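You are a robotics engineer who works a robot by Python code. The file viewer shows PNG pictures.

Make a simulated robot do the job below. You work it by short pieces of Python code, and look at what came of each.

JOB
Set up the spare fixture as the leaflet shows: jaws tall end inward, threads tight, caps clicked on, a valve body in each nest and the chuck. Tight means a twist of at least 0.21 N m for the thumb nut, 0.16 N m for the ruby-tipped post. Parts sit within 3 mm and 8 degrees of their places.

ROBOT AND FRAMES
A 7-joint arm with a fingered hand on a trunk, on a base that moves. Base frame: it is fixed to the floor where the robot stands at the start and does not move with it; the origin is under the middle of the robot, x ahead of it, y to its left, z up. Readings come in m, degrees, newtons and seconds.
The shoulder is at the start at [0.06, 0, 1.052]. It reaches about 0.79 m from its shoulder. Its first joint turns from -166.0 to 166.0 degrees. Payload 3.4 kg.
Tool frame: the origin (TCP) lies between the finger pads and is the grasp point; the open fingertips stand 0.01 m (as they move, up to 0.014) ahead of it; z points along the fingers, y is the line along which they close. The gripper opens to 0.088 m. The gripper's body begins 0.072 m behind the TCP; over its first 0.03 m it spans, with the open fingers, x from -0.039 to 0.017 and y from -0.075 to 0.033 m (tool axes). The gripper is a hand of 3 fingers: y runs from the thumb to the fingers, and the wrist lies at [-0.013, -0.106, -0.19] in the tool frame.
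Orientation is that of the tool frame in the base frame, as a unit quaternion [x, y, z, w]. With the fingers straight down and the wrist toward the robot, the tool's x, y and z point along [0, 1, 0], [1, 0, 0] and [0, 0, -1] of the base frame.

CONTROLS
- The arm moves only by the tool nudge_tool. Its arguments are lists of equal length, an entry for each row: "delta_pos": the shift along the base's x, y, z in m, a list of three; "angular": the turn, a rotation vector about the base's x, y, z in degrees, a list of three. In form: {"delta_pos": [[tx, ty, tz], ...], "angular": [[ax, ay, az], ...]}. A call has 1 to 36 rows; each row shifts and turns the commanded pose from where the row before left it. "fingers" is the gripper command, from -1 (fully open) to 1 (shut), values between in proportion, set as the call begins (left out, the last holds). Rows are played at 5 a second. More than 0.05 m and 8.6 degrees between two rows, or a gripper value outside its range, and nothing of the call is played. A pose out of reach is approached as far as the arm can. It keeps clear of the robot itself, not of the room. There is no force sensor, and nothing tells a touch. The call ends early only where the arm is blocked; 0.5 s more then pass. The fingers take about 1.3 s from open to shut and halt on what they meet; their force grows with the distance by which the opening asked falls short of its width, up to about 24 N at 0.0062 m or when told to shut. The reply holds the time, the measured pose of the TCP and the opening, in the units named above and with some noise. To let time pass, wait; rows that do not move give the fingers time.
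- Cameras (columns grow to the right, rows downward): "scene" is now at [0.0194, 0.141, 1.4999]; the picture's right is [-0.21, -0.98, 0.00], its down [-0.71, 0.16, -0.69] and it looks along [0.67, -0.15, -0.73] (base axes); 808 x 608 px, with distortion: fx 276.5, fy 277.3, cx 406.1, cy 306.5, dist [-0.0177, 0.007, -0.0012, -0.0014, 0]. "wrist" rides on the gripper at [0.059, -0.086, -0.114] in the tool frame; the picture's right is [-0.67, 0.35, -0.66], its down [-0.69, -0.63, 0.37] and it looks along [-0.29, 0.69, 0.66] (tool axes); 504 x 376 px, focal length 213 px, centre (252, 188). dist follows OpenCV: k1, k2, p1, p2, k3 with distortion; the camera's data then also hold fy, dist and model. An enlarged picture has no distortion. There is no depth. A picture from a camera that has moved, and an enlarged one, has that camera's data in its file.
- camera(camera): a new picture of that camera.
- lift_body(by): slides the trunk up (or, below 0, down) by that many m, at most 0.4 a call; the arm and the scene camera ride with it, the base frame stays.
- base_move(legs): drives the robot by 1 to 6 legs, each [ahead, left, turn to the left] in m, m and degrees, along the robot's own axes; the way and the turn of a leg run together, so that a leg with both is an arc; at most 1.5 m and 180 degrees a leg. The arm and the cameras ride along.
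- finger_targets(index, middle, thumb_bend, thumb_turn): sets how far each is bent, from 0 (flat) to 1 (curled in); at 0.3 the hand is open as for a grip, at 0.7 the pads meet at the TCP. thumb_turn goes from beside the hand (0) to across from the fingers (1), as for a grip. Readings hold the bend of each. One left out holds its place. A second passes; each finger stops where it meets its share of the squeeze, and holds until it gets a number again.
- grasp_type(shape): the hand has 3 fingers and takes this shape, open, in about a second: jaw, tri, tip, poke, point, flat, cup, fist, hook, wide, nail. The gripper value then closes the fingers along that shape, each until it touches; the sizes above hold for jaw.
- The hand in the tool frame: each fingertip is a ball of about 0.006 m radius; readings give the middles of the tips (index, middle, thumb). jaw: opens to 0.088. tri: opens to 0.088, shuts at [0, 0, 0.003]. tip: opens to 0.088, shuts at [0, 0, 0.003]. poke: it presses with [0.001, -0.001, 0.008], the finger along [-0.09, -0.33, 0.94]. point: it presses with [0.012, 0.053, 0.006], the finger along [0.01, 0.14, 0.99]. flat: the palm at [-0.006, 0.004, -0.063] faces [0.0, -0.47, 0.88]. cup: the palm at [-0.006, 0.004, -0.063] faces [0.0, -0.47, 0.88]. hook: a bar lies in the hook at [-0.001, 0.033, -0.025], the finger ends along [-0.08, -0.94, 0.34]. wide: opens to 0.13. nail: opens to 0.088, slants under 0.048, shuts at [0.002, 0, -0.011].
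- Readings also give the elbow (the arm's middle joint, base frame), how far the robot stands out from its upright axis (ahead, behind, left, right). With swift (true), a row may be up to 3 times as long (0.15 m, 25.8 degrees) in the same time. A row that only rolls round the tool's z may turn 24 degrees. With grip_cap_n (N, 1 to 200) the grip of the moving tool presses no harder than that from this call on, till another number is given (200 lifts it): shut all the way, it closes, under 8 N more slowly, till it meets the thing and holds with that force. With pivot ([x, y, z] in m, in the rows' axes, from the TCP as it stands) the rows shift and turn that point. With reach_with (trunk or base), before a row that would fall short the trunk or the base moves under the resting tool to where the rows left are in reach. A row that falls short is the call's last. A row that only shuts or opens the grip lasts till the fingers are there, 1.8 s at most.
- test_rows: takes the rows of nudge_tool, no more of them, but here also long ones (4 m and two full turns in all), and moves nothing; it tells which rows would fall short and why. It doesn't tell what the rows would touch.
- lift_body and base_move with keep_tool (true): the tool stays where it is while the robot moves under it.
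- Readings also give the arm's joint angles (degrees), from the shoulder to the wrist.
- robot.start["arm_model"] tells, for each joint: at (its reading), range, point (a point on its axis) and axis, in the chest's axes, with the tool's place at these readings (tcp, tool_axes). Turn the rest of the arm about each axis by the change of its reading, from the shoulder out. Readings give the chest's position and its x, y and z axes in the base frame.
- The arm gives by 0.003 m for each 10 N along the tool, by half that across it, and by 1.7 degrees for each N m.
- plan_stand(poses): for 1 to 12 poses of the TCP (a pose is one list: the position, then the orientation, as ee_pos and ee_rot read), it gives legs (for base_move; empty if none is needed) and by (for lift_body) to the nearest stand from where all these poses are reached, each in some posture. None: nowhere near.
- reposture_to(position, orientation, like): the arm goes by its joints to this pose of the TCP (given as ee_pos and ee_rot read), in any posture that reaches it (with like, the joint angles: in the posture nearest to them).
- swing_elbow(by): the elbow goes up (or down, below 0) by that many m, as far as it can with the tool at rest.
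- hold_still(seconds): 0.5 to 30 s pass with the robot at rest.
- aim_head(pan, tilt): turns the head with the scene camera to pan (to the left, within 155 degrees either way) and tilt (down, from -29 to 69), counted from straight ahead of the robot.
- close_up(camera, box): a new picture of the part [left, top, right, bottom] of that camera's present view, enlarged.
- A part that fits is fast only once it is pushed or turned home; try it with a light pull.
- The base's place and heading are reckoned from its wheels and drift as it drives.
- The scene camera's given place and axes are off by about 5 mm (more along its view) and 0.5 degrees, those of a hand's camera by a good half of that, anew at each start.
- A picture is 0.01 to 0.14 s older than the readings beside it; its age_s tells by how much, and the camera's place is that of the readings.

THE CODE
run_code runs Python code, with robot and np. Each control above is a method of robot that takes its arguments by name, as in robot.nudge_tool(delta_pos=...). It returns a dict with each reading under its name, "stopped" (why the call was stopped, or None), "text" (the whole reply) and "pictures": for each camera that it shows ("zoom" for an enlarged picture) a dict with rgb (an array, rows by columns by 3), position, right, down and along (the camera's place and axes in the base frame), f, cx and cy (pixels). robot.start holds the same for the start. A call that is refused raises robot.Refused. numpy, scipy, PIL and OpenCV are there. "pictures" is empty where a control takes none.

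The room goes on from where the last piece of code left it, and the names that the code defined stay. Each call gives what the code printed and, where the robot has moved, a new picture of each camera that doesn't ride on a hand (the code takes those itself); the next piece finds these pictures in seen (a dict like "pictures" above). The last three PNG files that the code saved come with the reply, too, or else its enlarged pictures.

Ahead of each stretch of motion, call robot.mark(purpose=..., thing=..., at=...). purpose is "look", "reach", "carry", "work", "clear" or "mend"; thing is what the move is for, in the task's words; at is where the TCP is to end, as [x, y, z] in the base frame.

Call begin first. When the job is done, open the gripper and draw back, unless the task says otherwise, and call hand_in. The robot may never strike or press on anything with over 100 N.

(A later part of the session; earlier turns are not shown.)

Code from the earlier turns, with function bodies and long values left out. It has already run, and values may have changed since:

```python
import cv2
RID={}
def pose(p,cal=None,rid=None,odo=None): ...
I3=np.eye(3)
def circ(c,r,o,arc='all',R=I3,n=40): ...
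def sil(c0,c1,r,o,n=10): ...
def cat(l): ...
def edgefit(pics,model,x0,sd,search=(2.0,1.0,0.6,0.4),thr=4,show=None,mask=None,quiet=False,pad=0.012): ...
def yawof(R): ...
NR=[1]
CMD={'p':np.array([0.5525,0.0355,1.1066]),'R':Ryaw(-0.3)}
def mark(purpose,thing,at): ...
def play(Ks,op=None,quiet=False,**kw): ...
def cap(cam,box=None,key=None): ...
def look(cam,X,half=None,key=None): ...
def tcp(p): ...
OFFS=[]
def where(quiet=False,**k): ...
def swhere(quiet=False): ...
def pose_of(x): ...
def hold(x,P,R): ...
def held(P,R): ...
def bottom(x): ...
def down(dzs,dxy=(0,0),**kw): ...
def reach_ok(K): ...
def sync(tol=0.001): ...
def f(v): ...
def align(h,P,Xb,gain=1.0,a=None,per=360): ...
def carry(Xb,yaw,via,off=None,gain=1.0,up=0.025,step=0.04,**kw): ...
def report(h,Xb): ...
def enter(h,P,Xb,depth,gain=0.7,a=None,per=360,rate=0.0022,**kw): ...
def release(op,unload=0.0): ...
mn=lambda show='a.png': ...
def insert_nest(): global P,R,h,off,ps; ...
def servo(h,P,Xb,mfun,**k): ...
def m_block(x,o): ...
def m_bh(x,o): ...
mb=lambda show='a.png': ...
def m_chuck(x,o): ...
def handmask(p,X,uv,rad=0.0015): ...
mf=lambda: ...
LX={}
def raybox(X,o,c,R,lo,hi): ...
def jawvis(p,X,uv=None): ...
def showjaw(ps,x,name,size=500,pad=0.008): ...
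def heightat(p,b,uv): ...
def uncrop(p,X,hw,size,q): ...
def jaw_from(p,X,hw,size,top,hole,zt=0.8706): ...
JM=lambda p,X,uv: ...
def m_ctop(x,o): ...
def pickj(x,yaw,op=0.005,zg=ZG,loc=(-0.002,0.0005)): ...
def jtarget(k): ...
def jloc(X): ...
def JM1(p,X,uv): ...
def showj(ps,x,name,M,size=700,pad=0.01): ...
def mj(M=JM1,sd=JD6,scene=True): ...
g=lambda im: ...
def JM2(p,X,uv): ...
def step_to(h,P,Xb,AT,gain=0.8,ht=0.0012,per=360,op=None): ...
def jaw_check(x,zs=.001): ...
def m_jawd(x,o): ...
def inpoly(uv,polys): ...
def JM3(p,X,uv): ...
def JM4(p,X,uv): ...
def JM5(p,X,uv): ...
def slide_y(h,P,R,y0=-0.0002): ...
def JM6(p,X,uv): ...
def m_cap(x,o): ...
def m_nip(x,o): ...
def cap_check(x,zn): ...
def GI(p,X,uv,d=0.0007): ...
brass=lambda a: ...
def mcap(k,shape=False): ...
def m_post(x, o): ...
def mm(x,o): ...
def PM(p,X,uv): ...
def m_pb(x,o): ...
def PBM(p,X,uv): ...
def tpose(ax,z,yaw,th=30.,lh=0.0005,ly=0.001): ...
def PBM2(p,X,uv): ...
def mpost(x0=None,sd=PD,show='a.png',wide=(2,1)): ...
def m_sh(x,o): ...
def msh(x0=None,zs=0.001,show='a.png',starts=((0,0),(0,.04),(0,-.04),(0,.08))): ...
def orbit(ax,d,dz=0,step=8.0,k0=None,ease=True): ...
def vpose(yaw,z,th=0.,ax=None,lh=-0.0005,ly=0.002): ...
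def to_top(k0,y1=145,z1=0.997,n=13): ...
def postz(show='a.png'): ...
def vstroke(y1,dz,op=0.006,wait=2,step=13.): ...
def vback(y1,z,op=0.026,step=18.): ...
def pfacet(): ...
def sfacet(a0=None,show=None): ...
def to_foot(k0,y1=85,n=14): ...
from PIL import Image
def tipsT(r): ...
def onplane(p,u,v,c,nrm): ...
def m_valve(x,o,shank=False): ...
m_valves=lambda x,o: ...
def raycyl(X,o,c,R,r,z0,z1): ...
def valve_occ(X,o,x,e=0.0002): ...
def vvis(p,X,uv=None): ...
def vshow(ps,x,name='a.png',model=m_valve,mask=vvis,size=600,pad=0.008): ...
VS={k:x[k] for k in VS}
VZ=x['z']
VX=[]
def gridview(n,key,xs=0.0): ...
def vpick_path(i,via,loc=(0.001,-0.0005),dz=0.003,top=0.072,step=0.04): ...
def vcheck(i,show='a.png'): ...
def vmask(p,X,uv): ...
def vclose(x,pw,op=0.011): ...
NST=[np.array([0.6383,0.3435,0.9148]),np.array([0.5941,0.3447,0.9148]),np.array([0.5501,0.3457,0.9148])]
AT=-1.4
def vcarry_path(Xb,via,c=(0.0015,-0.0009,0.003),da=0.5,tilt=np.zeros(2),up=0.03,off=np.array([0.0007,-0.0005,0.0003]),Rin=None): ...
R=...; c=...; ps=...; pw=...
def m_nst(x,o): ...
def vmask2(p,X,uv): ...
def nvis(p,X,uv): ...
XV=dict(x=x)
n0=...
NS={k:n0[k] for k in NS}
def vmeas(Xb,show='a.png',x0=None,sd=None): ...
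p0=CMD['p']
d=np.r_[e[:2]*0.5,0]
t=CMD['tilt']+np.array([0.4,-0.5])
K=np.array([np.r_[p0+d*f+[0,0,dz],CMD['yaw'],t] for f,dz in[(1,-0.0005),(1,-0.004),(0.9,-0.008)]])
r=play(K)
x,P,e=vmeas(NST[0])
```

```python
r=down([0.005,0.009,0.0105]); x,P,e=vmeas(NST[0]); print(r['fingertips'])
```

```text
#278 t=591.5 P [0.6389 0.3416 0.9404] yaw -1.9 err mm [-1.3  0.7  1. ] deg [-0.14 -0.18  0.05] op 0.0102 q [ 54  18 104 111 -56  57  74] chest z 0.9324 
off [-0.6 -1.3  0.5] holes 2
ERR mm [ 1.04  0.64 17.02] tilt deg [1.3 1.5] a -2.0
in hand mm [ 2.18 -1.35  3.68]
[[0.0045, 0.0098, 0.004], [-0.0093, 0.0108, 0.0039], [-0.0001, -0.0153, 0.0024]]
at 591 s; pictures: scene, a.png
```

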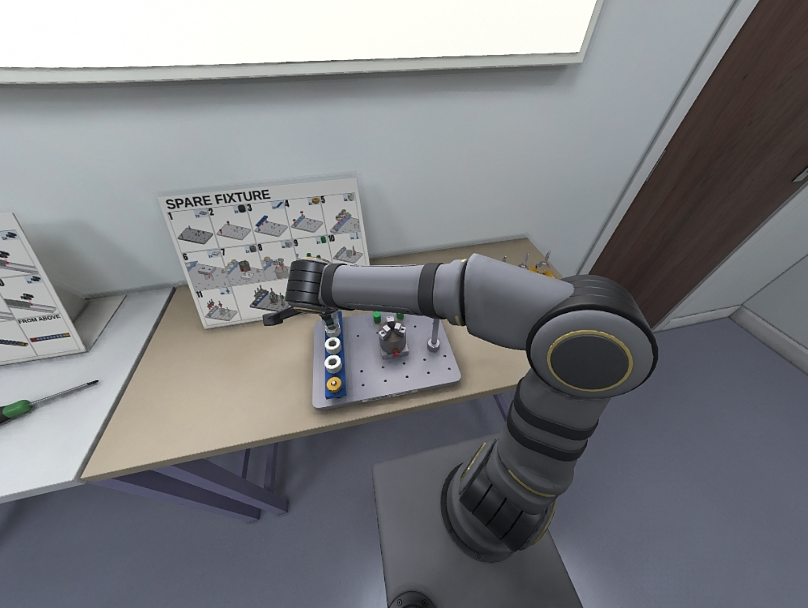

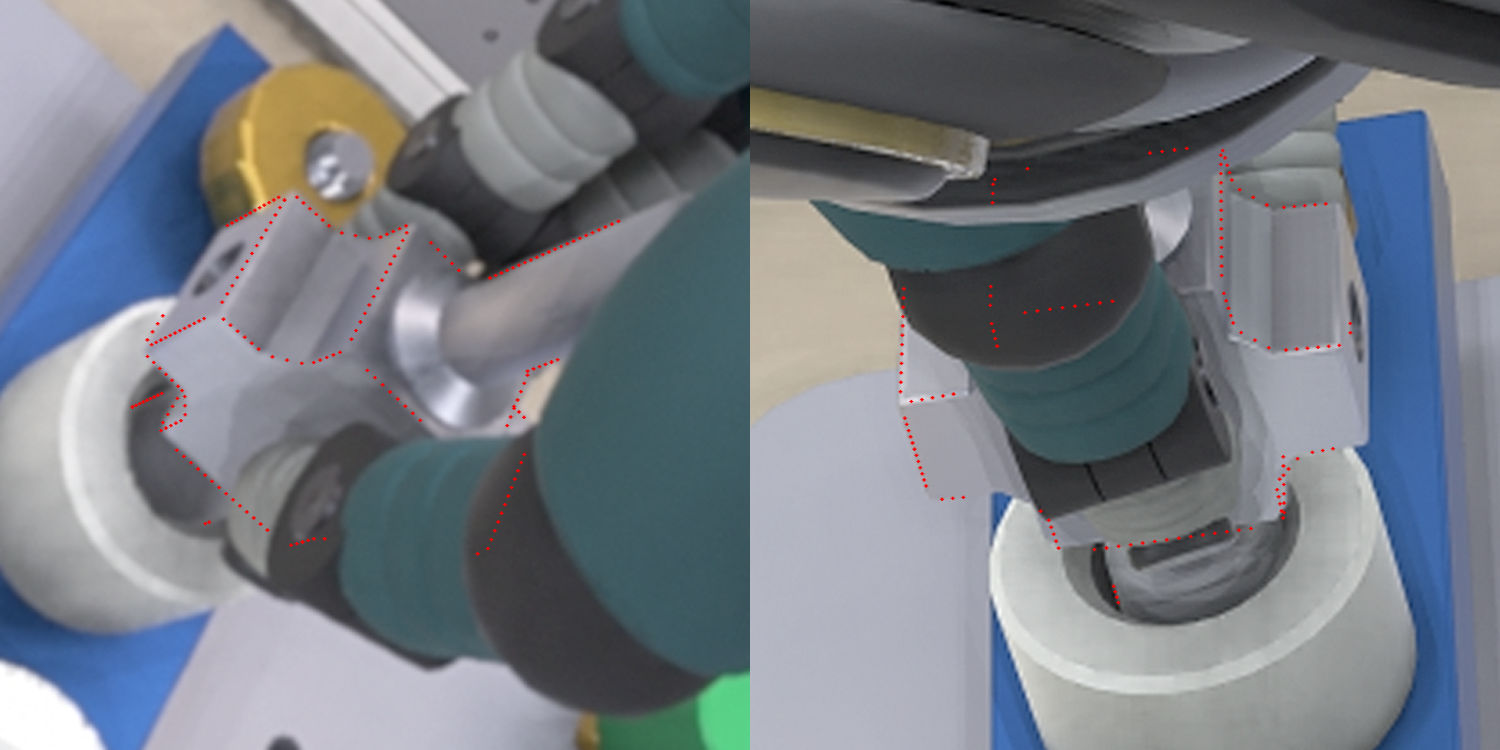

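```python
r=down([0.0025],dxy=(0.0002,0.0004)); x,P,e=vmeas(NST[0]); print(r['fingertips'])
```

```text
#279 t=592.3 P [0.6392 0.3409 0.9384] yaw -1.9 err mm [-1.2 -0.3  1.5] deg [-0.21 -0.27 -0.05] op 0.011 q [ 53  18 103 111 -56  57  74] chest z 0.9324 
off [-0.7 -0.7  1.7] holes 2
ERR mm [ 0.39  0.54 17.2 ] tilt deg [0.5 1.3] a -1.3
in hand mm [ 1.84 -0.9   2.49]
[[0.0055, 0.0099, 0.0032], [-0.009, 0.011, 0.0029], [-0.0006, -0.0139, 0.0046]]
at 592 s; pictures: scene, a.png
```

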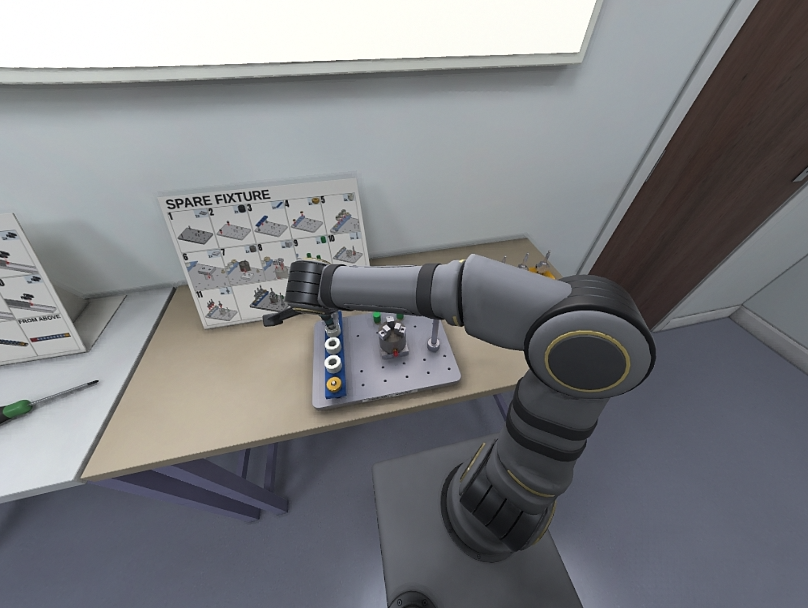

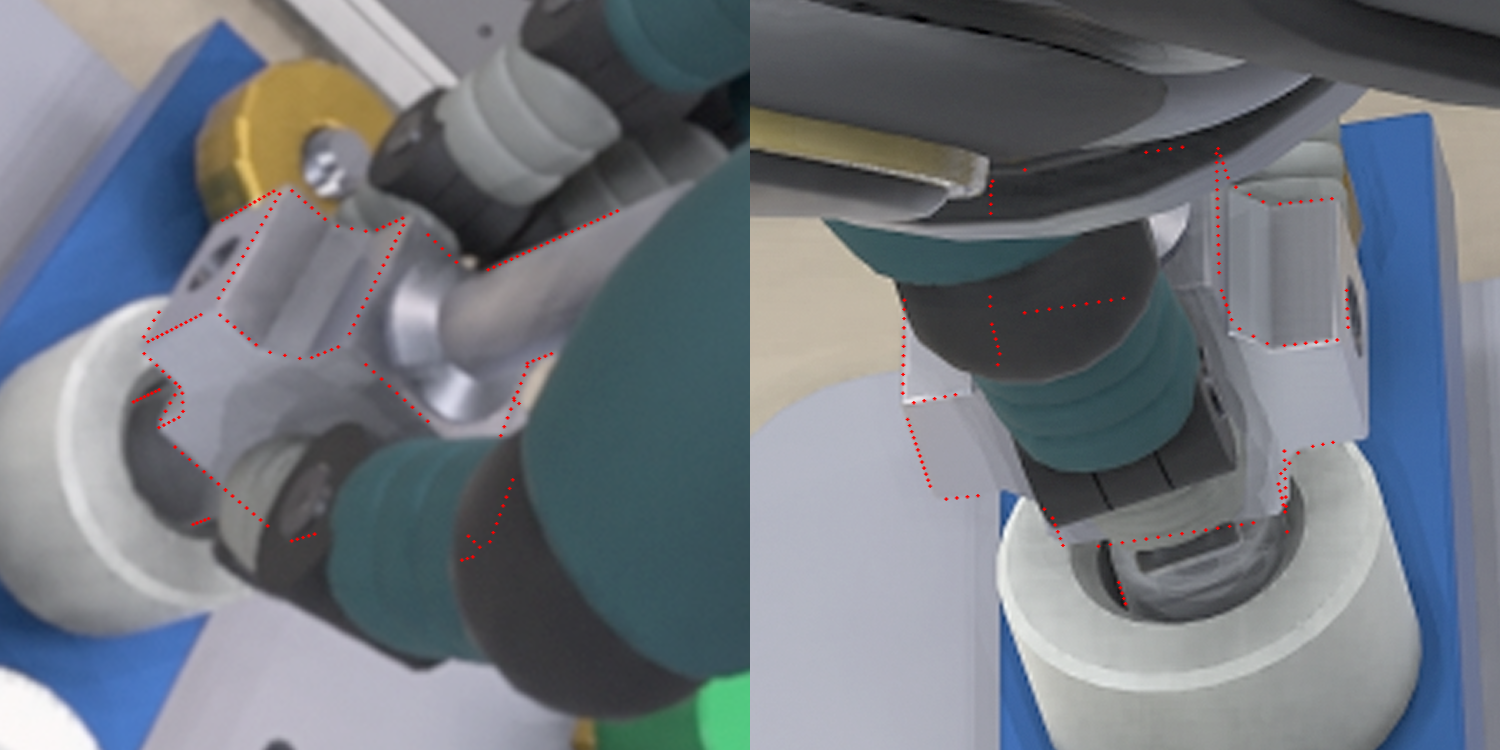

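```python
DEP=0.0171
def vleave(op,i,via,rise=0.03):
    p0=CMD['p'].copy(); mark('clear','valve body',p0+[0,0,rise])
    k=np.r_[p0+[0,0,0.001],CMD['yaw'],CMD['tilt']]; play(np.array([k,k]),op=op,quiet=True); sync()
    p0=CMD['p'].copy(); K0=np.array([np.r_[p0+[0,0,z],CMD['yaw'],CMD['tilt']] for z in(0.008,)])
    sv=dict(CMD); CMD['p']=K0[-1][:3].copy(); y0=CMD['yaw']; ya=VX[i]['a']; n=len(via)
    w=[(p0+[0,0,rise+0.025],y0,CMD['tilt'])]+[(np.array(v),y0+(ya-y0)*(j+1)/(n+1),np.zeros(2)) for j,v in enumerate(via)]
    K,tg=vpick_path(i,w); CMD.update(sv); return np.vstack([K0,K]),tg
K,tg=vleave(0.028,1,[(0.665,0.24,1.01),(0.715,0.05,1.0)]); print(np.round(K,4))
if reach_ok(K):
    mark('reach','valve body',tg); r=play(K); sync(); x,pw=vcheck(1)
    swhere(True); ps=look('scene',[*NST[0][:2],0.95],half=22)
    xs=edgefit([ps],m_valve,dict(VS,x=NST[0][0],y=NST[0][1],z=NST[0][2]-DEP+VS['h'],a=AT,rx=0,ry=0),dict(x=.0005,y=.0005,z=.002,a=5,rx=.03,ry=.03),search=(1.8,1.1,.7,.4),thr=2,mask=vvis)
    vshow([ps],xs,'b.png',size=700,pad=0.025)
```

```text
[[ 0.6404  0.3412  0.9459 -1.9     0.7    -0.8   ]
 [ 0.6404  0.3412  0.9654 -1.9     0.7    -0.8   ]
 [ 0.6449  0.3227  0.9951 -1.5269  0.5717 -0.6534]
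 [ 0.6539  0.2856  1.0023 -0.7808  0.3152 -0.3602]
 [ 0.6631  0.2482  1.0078 -0.0644  0.0828 -0.0947]
 [ 0.6728  0.2105  1.0084  0.4515  0.      0.    ]
 [ 0.6826  0.173   1.0065  0.854   0.      0.    ]
 [ 0.6925  0.1354  1.0045  1.2566  0.      0.    ]
 [ 0.7024  0.0978  1.0025  1.6592  0.      0.    ]
 [ 0.712   0.0602  1.0001  2.0518  0.      0.    ]
 [ 0.7195  0.0225  0.9943  2.3731  0.      0.    ]
 [ 0.7258 -0.0151  0.9867  2.6496  0.      0.    ]
 [ 0.732  -0.0527  0.979   2.9258  0.      0.    ]
 [ 0.7377 -0.0884  0.9658  3.3413  0.      0.    ]
 [ 0.7392 -0.1026  0.9305  4.1651  0.      0.    ]
 [ 0.7393 -0.1031  0.9111  4.2073  0.      0.    ]
 [ 0.7393 -0.1031  0.9021  4.2073  0.      0.    ]
 [ 0.7393 -0.1031  0.8991  4.2073  0.      0.    ]]
#281 t=597.4 P [ 0.7409 -0.1025  0.899 ] yaw 4.0 err mm [ 1.6  0.6 -0.1] deg [ 0.03 -0.16 -0.23] op 0.0248 q [ 86  71 100  88 -72  63   2] chest z 0.933 
{'x': 0.73848, 'y': -0.10275, 'z': 0.89644, 'a': 3.67069, 'rx': 0.00036, 'ry': 0.01679} n [188] inl 0.54
valve in tool mm [ 1.66 -1.55  3.35] a-yaw -0.4
{'x': 0.64049, 'y': 0.34288, 'z': 0.93413, 'a': -2.18668, 'rx': -0.00418, 'ry': 0.01177} n [295] inl 0.69
at 597 s; pictures: scene, a.png, b.png
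```

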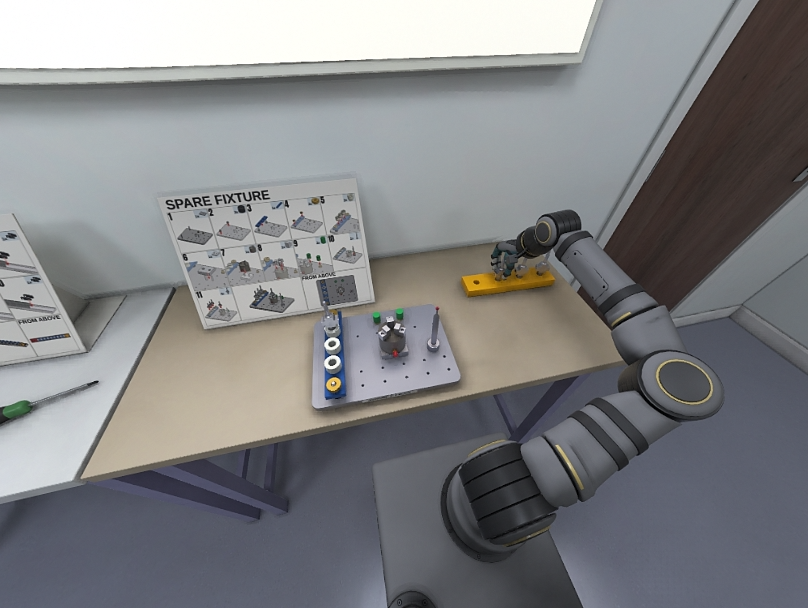

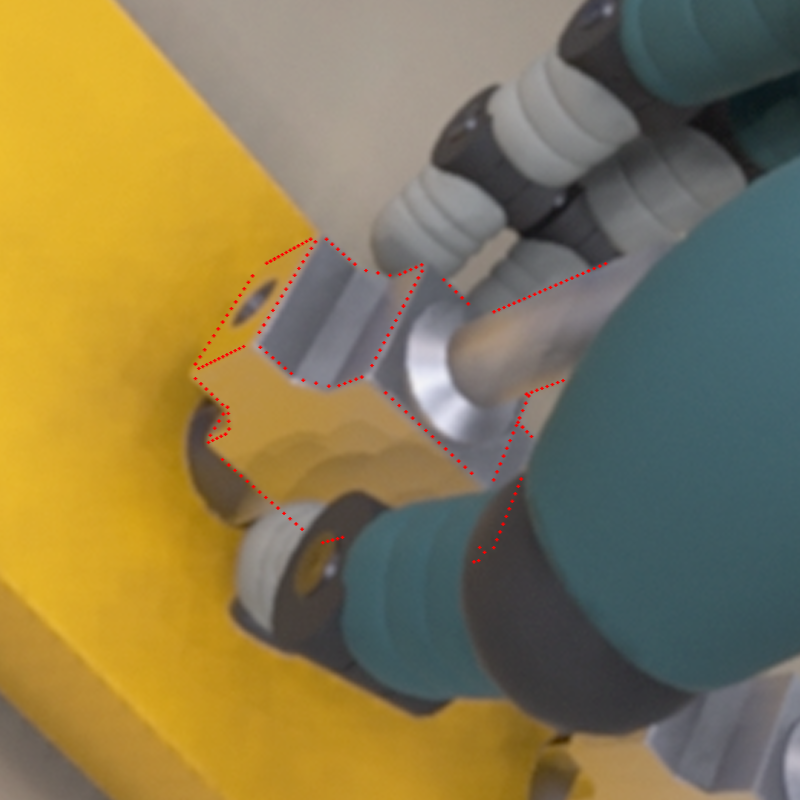

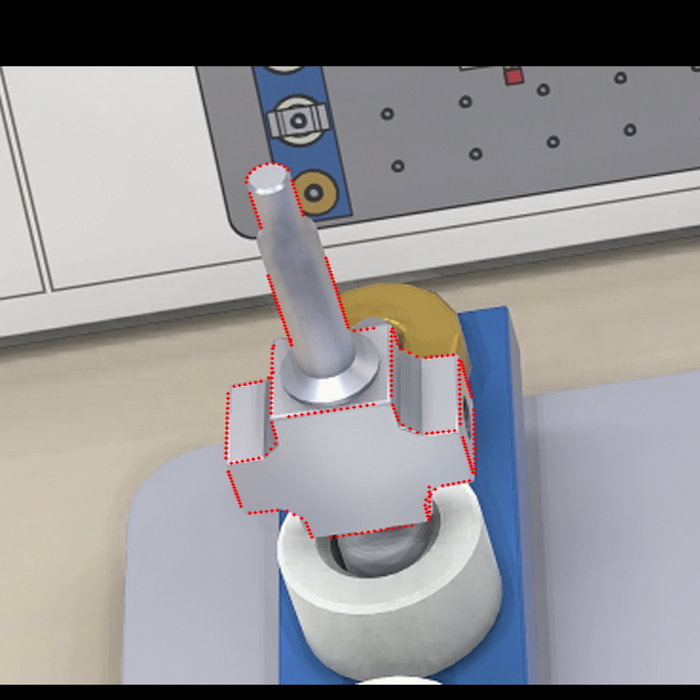

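```python
r=vclose(x,pw)
x,pw=vcheck(1); P,R=tcp(pw); cin=R.T@(pose_of(x)[0]-P)
NST[1]=np.array([0.5942,0.3445,0.9146]); NST[2]=np.array([0.5502,0.3455,0.9146])
K,tg=vcarry_path(NST[1]+[0,0,0.005],[(0.715,0.06,1.0),(0.665,0.195,1.01),(0.597,0.285,1.005)],c=(0.002,-0.001,0.0033),da=0.6,tilt=np.array([0.4,-0.5]),off=np.array([-0.0003,0.0008,0.0006]),up=0.028)
K=np.vstack([K[:-1],K[-1]+[0,0,0.005,0,0,0],K[-1]]); print(np.round(K,4)); print(reach_ok(K))
```

```text
#282 t=599.5 P [ 0.7388 -0.1018  0.8999] yaw 4.0 err mm [0.2 1.3 0.8] deg [ 0.03 -0.16 -0.23] op 0.0119 q [ 86  71 100  89 -72  63   2] chest z 0.933 
[[0.0051, 0.0125, 0.0027], [-0.0105, 0.0123, 0.0028], [0.0001, -0.0121, 0.0026]]
{'x': 0.73689, 'y': -0.10227, 'z': 0.90037, 'a': -0.51589, 'rx': -0.01807, 'ry': 0.10453} n [166] inl 0.46
valve in tool mm [ 2.72 -2.98 -1.53] a-yaw -4.6
[[ 0.7386 -0.1031  0.9041  4.2073  0.      0.    ]
 [ 0.7386 -0.1031  0.9151  4.2073  0.      0.    ]
 [ 0.7386 -0.1031  0.9343  4.2073  0.      0.    ]
 [ 0.7357 -0.0834  0.9634  3.9933  0.0138 -0.0172]
 [ 0.7304 -0.0467  0.9732  3.5941  0.0395 -0.0494]
 [ 0.7251 -0.0098  0.9825  3.193   0.0654 -0.0817]
 [ 0.7198  0.0271  0.9917  2.792   0.0912 -0.114 ]
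 [ 0.7123  0.0639  0.9993  2.3701  0.1184 -0.148 ]
 [ 0.7001  0.1001  1.003   1.9069  0.1482 -0.1853]
 [ 0.6868  0.136   1.0056  1.435   0.1786 -0.2233]
 [ 0.6734  0.1719  1.0082  0.9614  0.2092 -0.2615]
 [ 0.6559  0.206   1.0091  0.43    0.2434 -0.3043]
 [ 0.6333  0.237   1.0077 -0.1667  0.2819 -0.3523]
 [ 0.6104  0.2677  1.0058 -0.7729  0.3209 -0.4012]
 [ 0.5967  0.3023  0.9987 -1.4575  0.365  -0.4563]
 [ 0.5956  0.3339  0.9785 -1.9941  0.3996 -0.4995]
 [ 0.5954  0.3416  0.966  -2.      0.4    -0.5   ]
 [ 0.5954  0.3416  0.961  -2.      0.4    -0.5   ]]
True
at 599 s; pictures: scene, a.png
```

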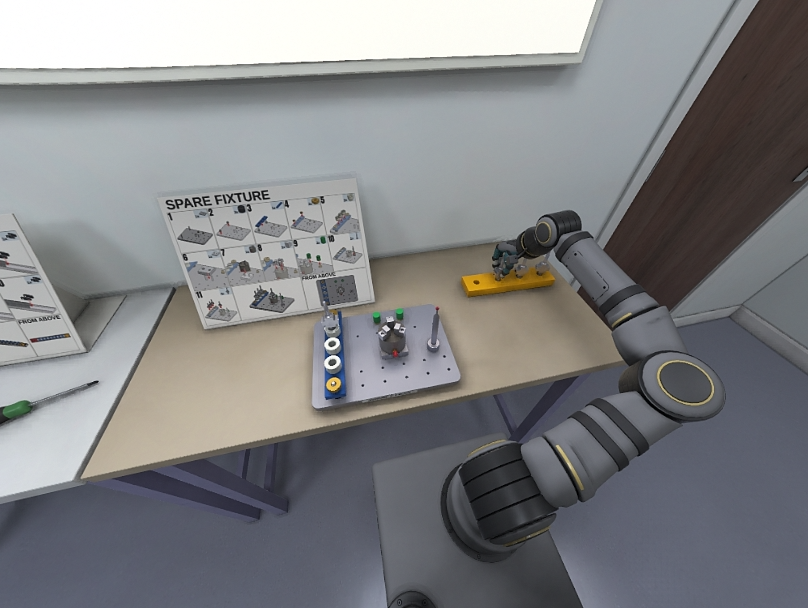

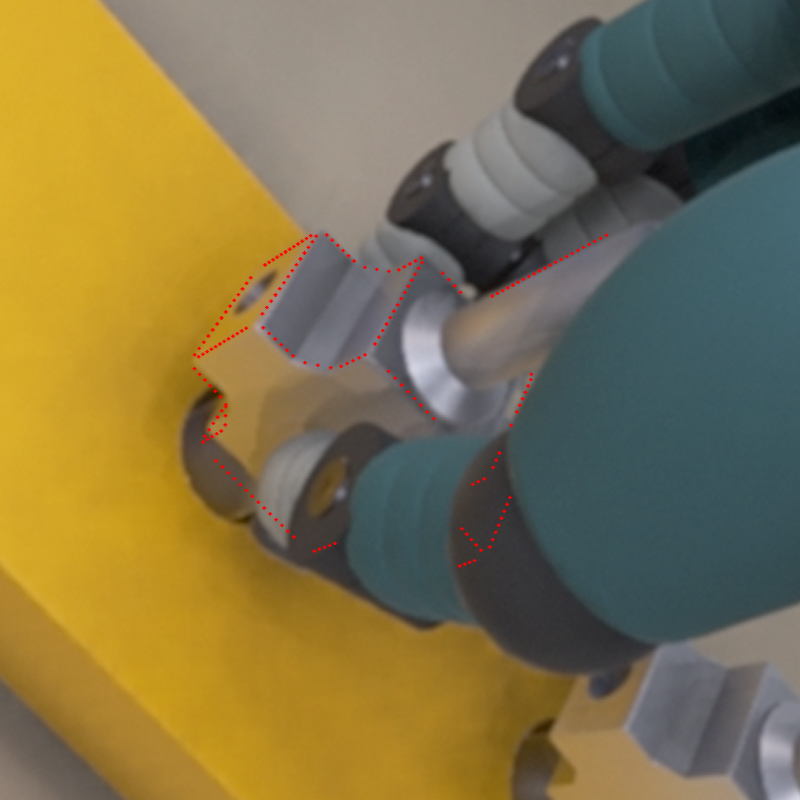

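```python
TH=[((0,-0.0132,0.002),0.0075),((0,-0.017,0.003),0.0075),((0,-0.023,-0.009),0.0095),((0,-0.031,-0.032),0.0105),((0.0,-0.026,-0.052),0.0150),((0,-0.03,-0.075),0.016)]
TP={}
def thumbocc(p,X):
    P,R=TP['P'],TP['R']; o=pose(p)[0]; d=o-X; d=d/np.linalg.norm(d,axis=1)[:,None]; occ=np.zeros(len(X),bool)
    for (a,ra),(b,rb) in zip(TH[:-1],TH[1:]):
        for s in np.linspace(0,1,7):
            c=P+R@(np.array(a)*(1-s)+np.array(b)*s); r=ra*(1-s)+rb*s; w=c-X; t=(w*d).sum(1); occ|=(t>-0.002)&(np.linalg.norm(w-d*t[:,None],axis=1)<r)
    return occ
def vmask(p,X,uv): return vvis(p,X)&~thumbocc(p,X)
def vmask2(p,X,uv):
    m=vmask(p,X,uv); x=LX['x']; c,Rp=pose_of(x); L=(X-c)@Rp
    if p['cam']=='scene':
        # wrist flange and forearm: a disc round the hand's root
        P,R=TP['P'],TP['R']; o=pose(p)[0]; d=o-X; d=d/np.linalg.norm(d,axis=1)[:,None]
        for cc,r in [((-0.013,-0.05,-0.115),0.043),((-0.013,-0.106,-0.19),0.05)]:
            w=P+R@np.array(cc)-X; t=(w*d).sum(1); m&=np.linalg.norm(w-d*t[:,None],axis=1)>r
    return m
TP.update(P=P,R=R)
swhere(True); ps=look('scene',[VX[1]['x'],VX[1]['y'],VZ+0.01],half=16)
c=P+R@np.array([0.0017,-0.0005,0.003]); x0=dict(VS,x=c[0],y=c[1],z=c[2],a=4,rx=0,ry=0.02)
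x=edgefit([pw],m_valve,x0,dict(x=.001,y=.001,z=.001,a=3,rx=.03,ry=.04),search=(1.5,.8,.5),thr=2,mask=vmask); print(np.round(R.T@(pose_of(x)[0]-P)*1e3,2))
vshow([pw],x,'a.png',mask=vmask,size=700,pad=0.015)
xs=edgefit([ps],m_valve,dict(VX[1],h=VS['h']),dict(x=.001,y=.001,z=.0002,a=3,rx=.03,ry=.04),search=(1.5,.8,.5),thr=2,mask=vmask)
vshow([ps],xs,'b.png',mask=vmask,size=700,pad=0.015)
```

```text
{'x': 0.73782, 'y': -0.10286, 'z': 0.89968, 'a': -1.31604, 'rx': -0.05424, 'ry': 0.05528} n [168] inl 0.52
[ 2.07 -2.1  -0.84]
{'x': 0.74033, 'y': -0.10236, 'z': 0.89647, 'a': 2.68031, 'rx': 0.01737, 'ry': 0.01349} n [205] inl 0.47
at 599 s; pictures: a.png, b.png
```

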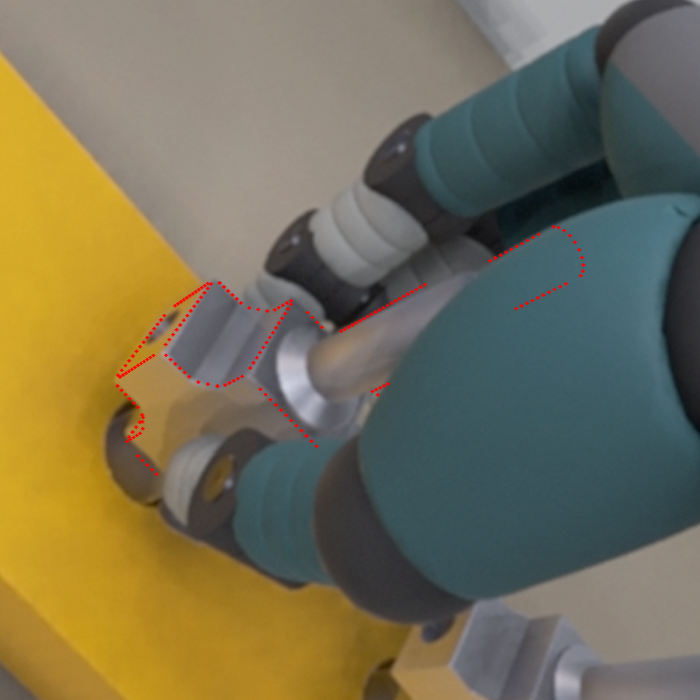

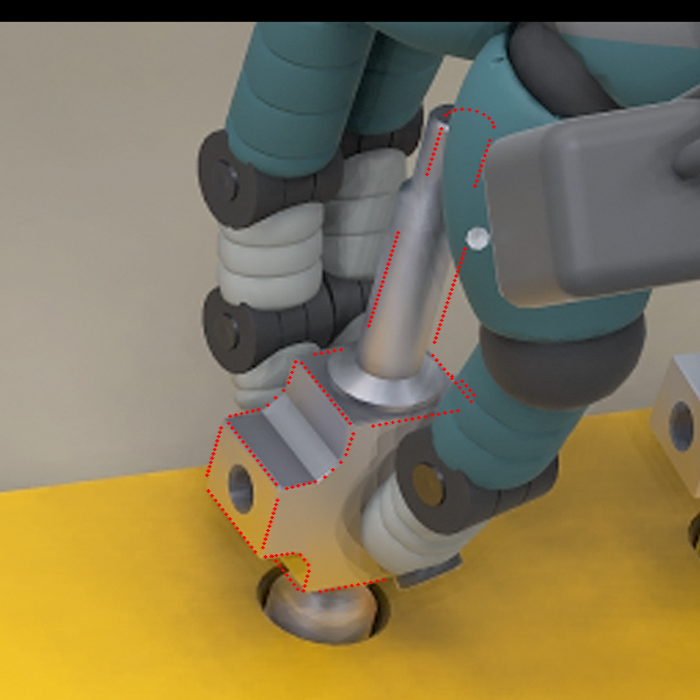

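```python
TH[4]=((0.004,-0.026,-0.052),0.016); TH[5]=((0.008,-0.026,-0.075),0.017)
def tealmask(p,X,uv,rad=0.001):
    a=p['rgb'].astype(float); teal=(a[...,2]>a[...,0]+14)&(a[...,1]>a[...,0]+12)&(a[...,0]<120)&(a[...,2]<a[...,1]*1.3)
    k=max(2,int(rad*p['f']/np.linalg.norm(X.mean(0)-pose(p)[0])))
    g_=cv2.morphologyEx(teal.astype(np.uint8),cv2.MORPH_OPEN,np.ones((5,5),np.uint8)); g_=cv2.dilate(g_,cv2.getStructuringElement(cv2.MORPH_ELLIPSE,(2*k+1,2*k+1)))
    i=np.clip(np.round(uv).astype(int),0,[g_.shape[1]-1,g_.shape[0]-1]); return g_[i[:,1],i[:,0]]==0
def vmask(p,X,uv): return vvis(p,X)&~thumbocc(p,X)&tealmask(p,X,uv)
def vmeas(Xb,show='a.png',x0=None,sd=None,rim=0.0088,srch=(1.8,1.1,.7,.4)):
    P,R,off=where(True); TP.update(P=P,R=R); swhere(True); h=held(P,R) if x0 is None else x0(P,R); c=pose_of(h)[0]
    pw=look('wrist',c-[0,0,0.012],half=80,key='wV%d'%NR[0]); ps=look('scene',c-[0,0,0.015],half=20,key='sV%d'%NR[0])
    def mk(p,X,uv):
        m=vmask2(p,X,uv); o=pose(p)[0]
        t=(Xb[2]-X[:,2])/(o[2]-X[:,2]); q=X+(o-X)*t[:,None]; m&=~((X[:,2]<Xb[2])&(np.linalg.norm(q[:,:2]-Xb[:2],axis=1)>rim))
        return m
    x=edgefit([pw,ps],m_valves,dict(h,h=VS['h']),sd or dict(x=.002,y=.002,z=.002,a=3,rx=.04,ry=.04),search=srch,thr=2,mask=mk,quiet=False)
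    vshow([pw,ps],x,show,model=m_valves,mask=mk,size=750,pad=0.012); TP.update(pw=pw,ps=ps,mk=mk)
    print('off',np.round(off*1e3,1),'holes',OFFS[-1][5]); e=report(x,Xb); hold(x,P,R); return x,P,e
def nom(cin=(0.002,-0.0005,0.003),rx=0,ry=0.02,da=0):
    def f(P,R):
        c=P+R@np.array(cin); return dict(VS,x=c[0],y=c[1],z=c[2],a=yawof(R)+da,rx=rx,ry=ry)
    return f
mark('carry','valve body',tg); r=play(K); sync(); print(r['fingertips'])
x,P,e=vmeas(NST[1],x0=nom(),srch=(2.5,1.8,1.1,.7,.4))
```

```text
#283 t=603.6 P [0.5944 0.3404 0.9609] yaw -1.9 err mm [-1.  -1.2 -0.1] deg [ 0.07 -0.41  0.15] op 0.0124 q [ 69  21 126 115 -55  64  77] chest z 0.9319 
[[0.0044, 0.0117, 0.0023], [-0.0099, 0.0115, 0.0031], [-0.0008, -0.0127, 0.0018]]
{'x': 0.59458, 'y': 0.34198, 'z': 0.95913, 'a': -2.337, 'rx': 0.03023, 'ry': -0.00342} n [174, 70] inl 0.65
off [-0.9 -1.2 -0.9] holes 1
ERR mm [-0.52  1.35 -5.85] tilt deg [ 1.7 -0.2] a -2.3
in hand mm [ 1.57 -0.02  1.02]
at 604 s; pictures: scene, a.png
```

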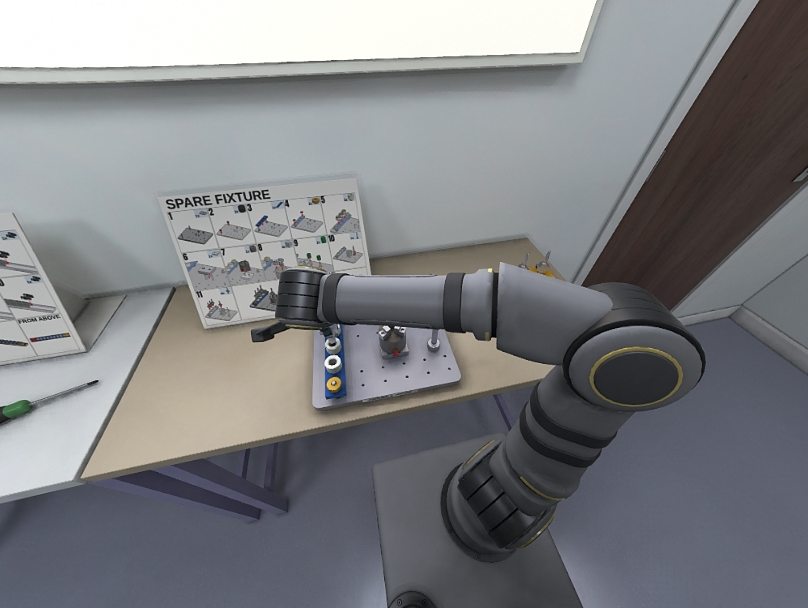

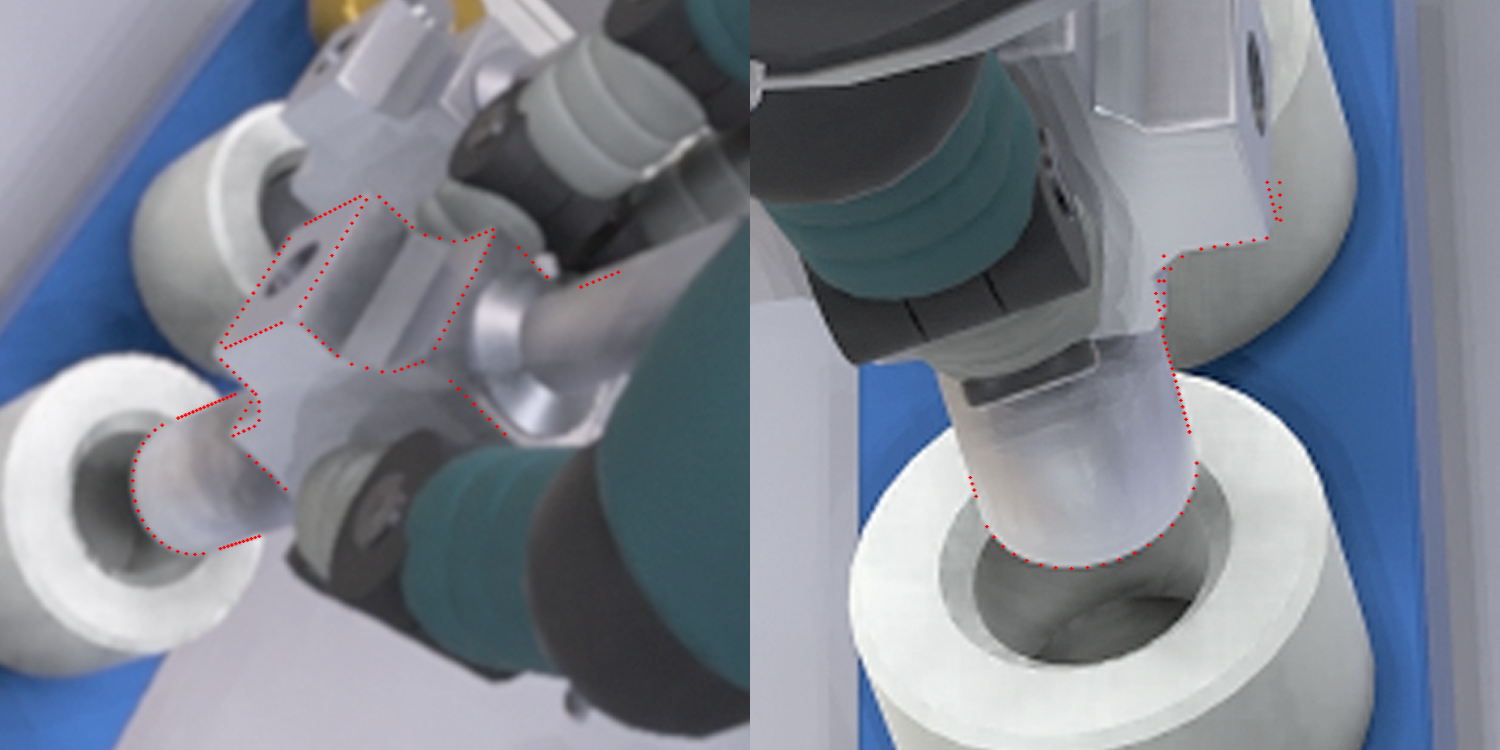

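```python
def m_nst(x,o):
    c=np.array([x['x'],x['y'],x['z']])
    return cat([circ(c,x['rc'],o,'all',I3,60),circ(c-[0,0,x['dc']],x['rb'],o,'back',I3,50),circ(c-[0,0,x['do']],x['ro'],o,'back',I3,50),sil(c-[0,0,0.002],c-[0,0,0.014],x['ro'],o,12)])
def nvis(p,X,uv): return ~valve_occ(X,pose(p)[0],dict(XV['x'],k1=0.014),-0.0008)&~thumbocc(p,X)
def renest(i,x,show='b.png'):
    XV['x']=x; pw,ps=TP['pw'],TP['ps']; n0=dict(NS,x=NST[i][0],y=NST[i][1],z=NST[i][2])
    ns=edgefit([ps],m_nst,n0,dict(x=.001,y=.001),search=(1.0,.6,.4),thr=2,mask=nvis)
    nw=edgefit([pw],m_nst,ns,dict(x=.002,y=.002),search=(1.5,.8,.4),thr=2,mask=nvis)
    d=np.array([ns['x']-nw['x'],ns['y']-nw['y']]); RID[pw['rid']]=RID.get(pw['rid'],np.zeros(6))+np.r_[d,0,0,0,0]
    NST[i]=np.array([ns['x'],ns['y'],ns['z']]); vshow([pw,ps],ns,show,model=m_nst,mask=nvis,size=500)
    P,R=tcp(pw); TP.update(P=P,R=R)
    x=edgefit([pw,ps],m_valves,x,dict(x=.002,y=.002,z=.002,a=3,rx=.04,ry=.04),search=(1.1,.7,.4),thr=2,mask=TP['mk'])
    print('wrist shift',np.round(d*1e3,2)); e=report(x,NST[i]); hold(x,P,R); return x,P,e
x,P,e=renest(1,x)
```

```text
{'x': 0.59433, 'y': 0.34464} n [87] inl 0.89
{'x': 0.59427, 'y': 0.34439} n [83] inl 0.80
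{'x': 0.59494, 'y': 0.34206, 'z': 0.95873, 'a': -2.40113, 'rx': 0.02998, 'ry': -0.00185} n [174, 71] inl 0.60
wrist shift [0.06 0.25]
ERR mm [-0.68  1.42 -5.44] tilt deg [ 1.7 -0.1] a -2.4
in hand mm [1.4  0.28 1.43]
at 604 s; pictures: b.png
```

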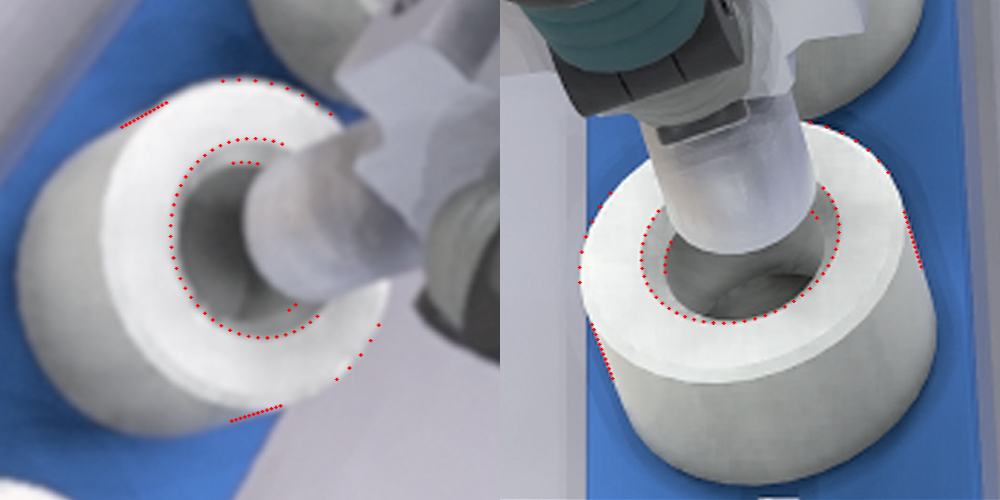

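```python
def venter(x,P,Xb,depth=0.006,gain=0.8,tg=0.7):
    p,y,t=align(x,P,np.array(Xb),tg,AT,180); p0=CMD['p']; d=(p-p0); k0=np.r_[p0,CMD['yaw'],CMD['tilt']]
    q=lambda dz: np.r_[p0[:2]+d[:2]*gain,p[2]+dz,y,t]
    K=[q(max(0.003,-d[2]*0.55)),q(0.0012),q(-0.0025),q(-depth)]
    return play(np.array(K))
mark('carry','valve body',NST[1]+[0,0,0.024]); r=venter(x,P,NST[1]); x,P,e=vmeas(NST[1]); print(r['fingertips'])
```

```text
align d mm [-0.58  2.26 -5.4 ] tilt [-1.2   0.07] dyaw 1.00
#284 t=605.0 P [0.5957 0.3432 0.9491] yaw -0.9 err mm [ 0.8 -0.2 -0.5] deg [ 0.17 -0.25  0.14] op 0.0124 q [ 68  20 124 116 -55  62  76] chest z 0.9319 
{'x': 0.596, 'y': 0.3439, 'z': 0.94676, 'a': -1.2257, 'rx': 0.01762, 'ry': 0.02772} n [175, 55] inl 0.55
off [-0.  -0.7 -0.1] holes 1
ERR mm [-0.59  0.06  6.51] tilt deg [1.  1.6] a -1.2
in hand mm [1.22 1.02 2.68]
[[0.0044, 0.0117, 0.0023], [-0.0099, 0.0115, 0.0031], [-0.0008, -0.0127, 0.0018]]
at 605 s; pictures: scene, a.png
```

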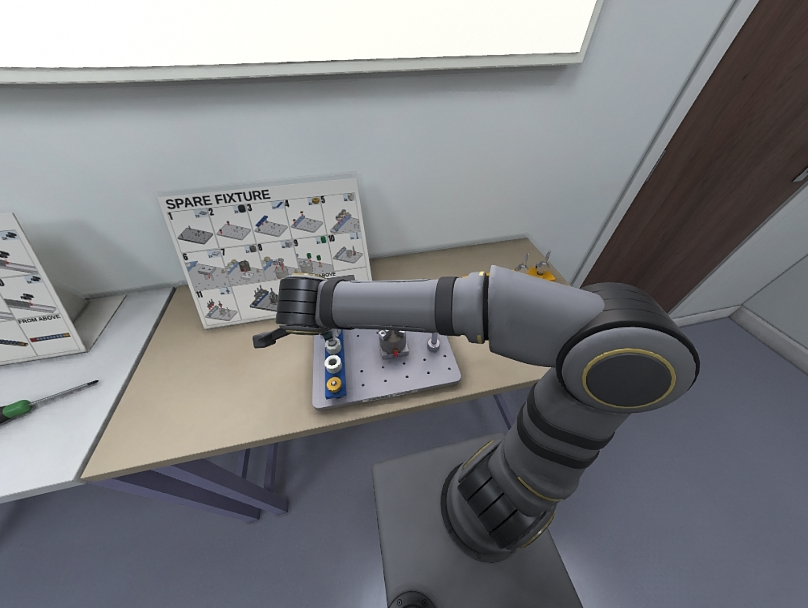

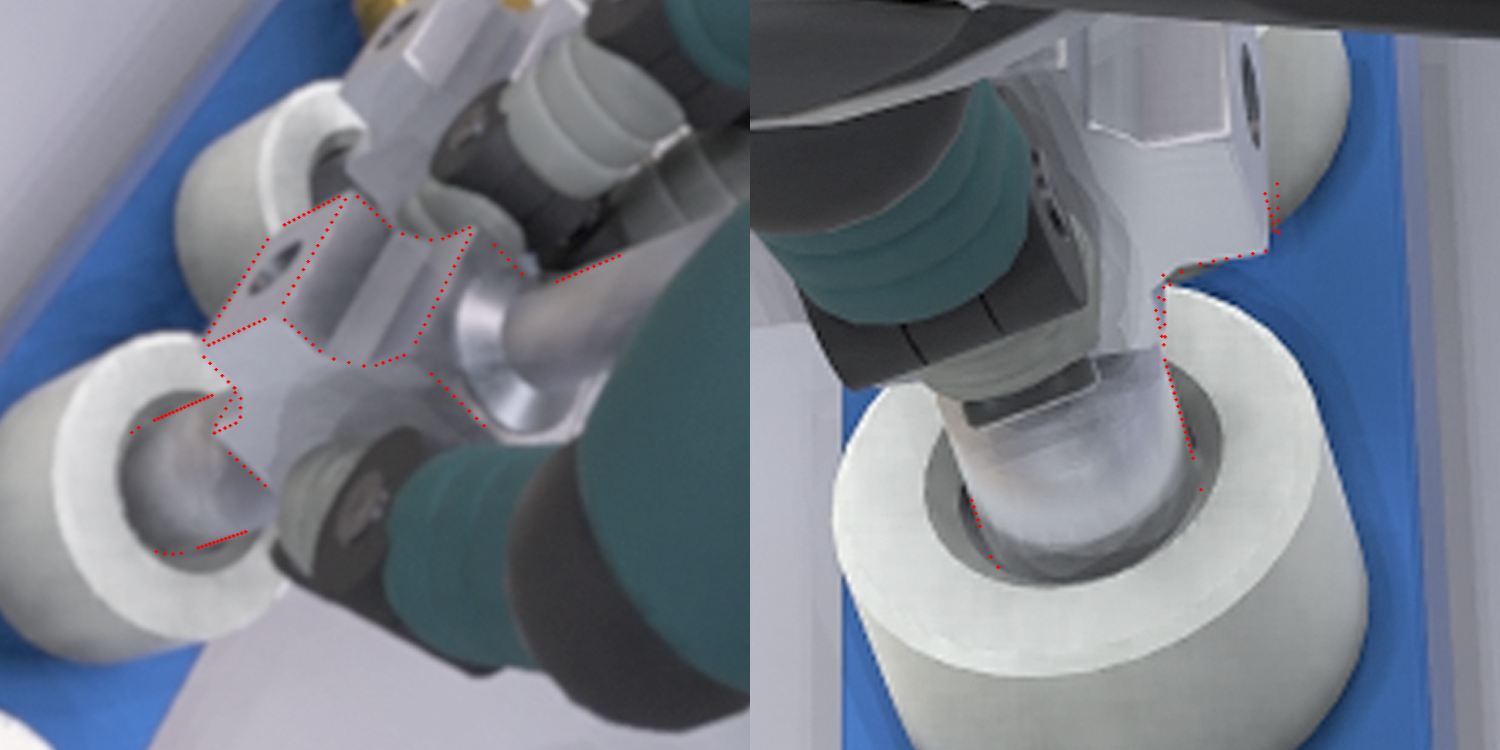

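```python
r=down([0.006,0.0105,0.012],dxy=(-0.0004,0)); x,P,e=vmeas(NST[1]); print(r['fingertips'])
pf=cap('wrist',[60,40,400,300]); Image.fromarray(cv2.resize(g(pf['rgb']),None,fx=2,fy=2,interpolation=cv2.INTER_CUBIC)).save('b.png')
```

```text
#285 t=605.9 P [0.5941 0.3447 0.9389] yaw -0.9 err mm [-0.4  1.2  1.3] deg [ 0.11 -0.34  0.14] op 0.0125 q [ 68  19 123 118 -55  61  78] chest z 0.932 
{'x': 0.59597, 'y': 0.34438, 'z': 0.93596, 'a': -5.25011, 'rx': 0.00444, 'ry': 0.01549} n [140, 15] inl 0.49
off [-0.3 -0.4  1.3] holes 1
ERR mm [-1.04  0.09 17.34] tilt deg [0.3 0.9] a -5.3
in hand mm [1.43 1.65 2.93]
[[0.0044, 0.0117, 0.0023], [-0.0099, 0.0115, 0.0031], [-0.0008, -0.0127, 0.0018]]
at 606 s; pictures: scene, a.png, b.png
```

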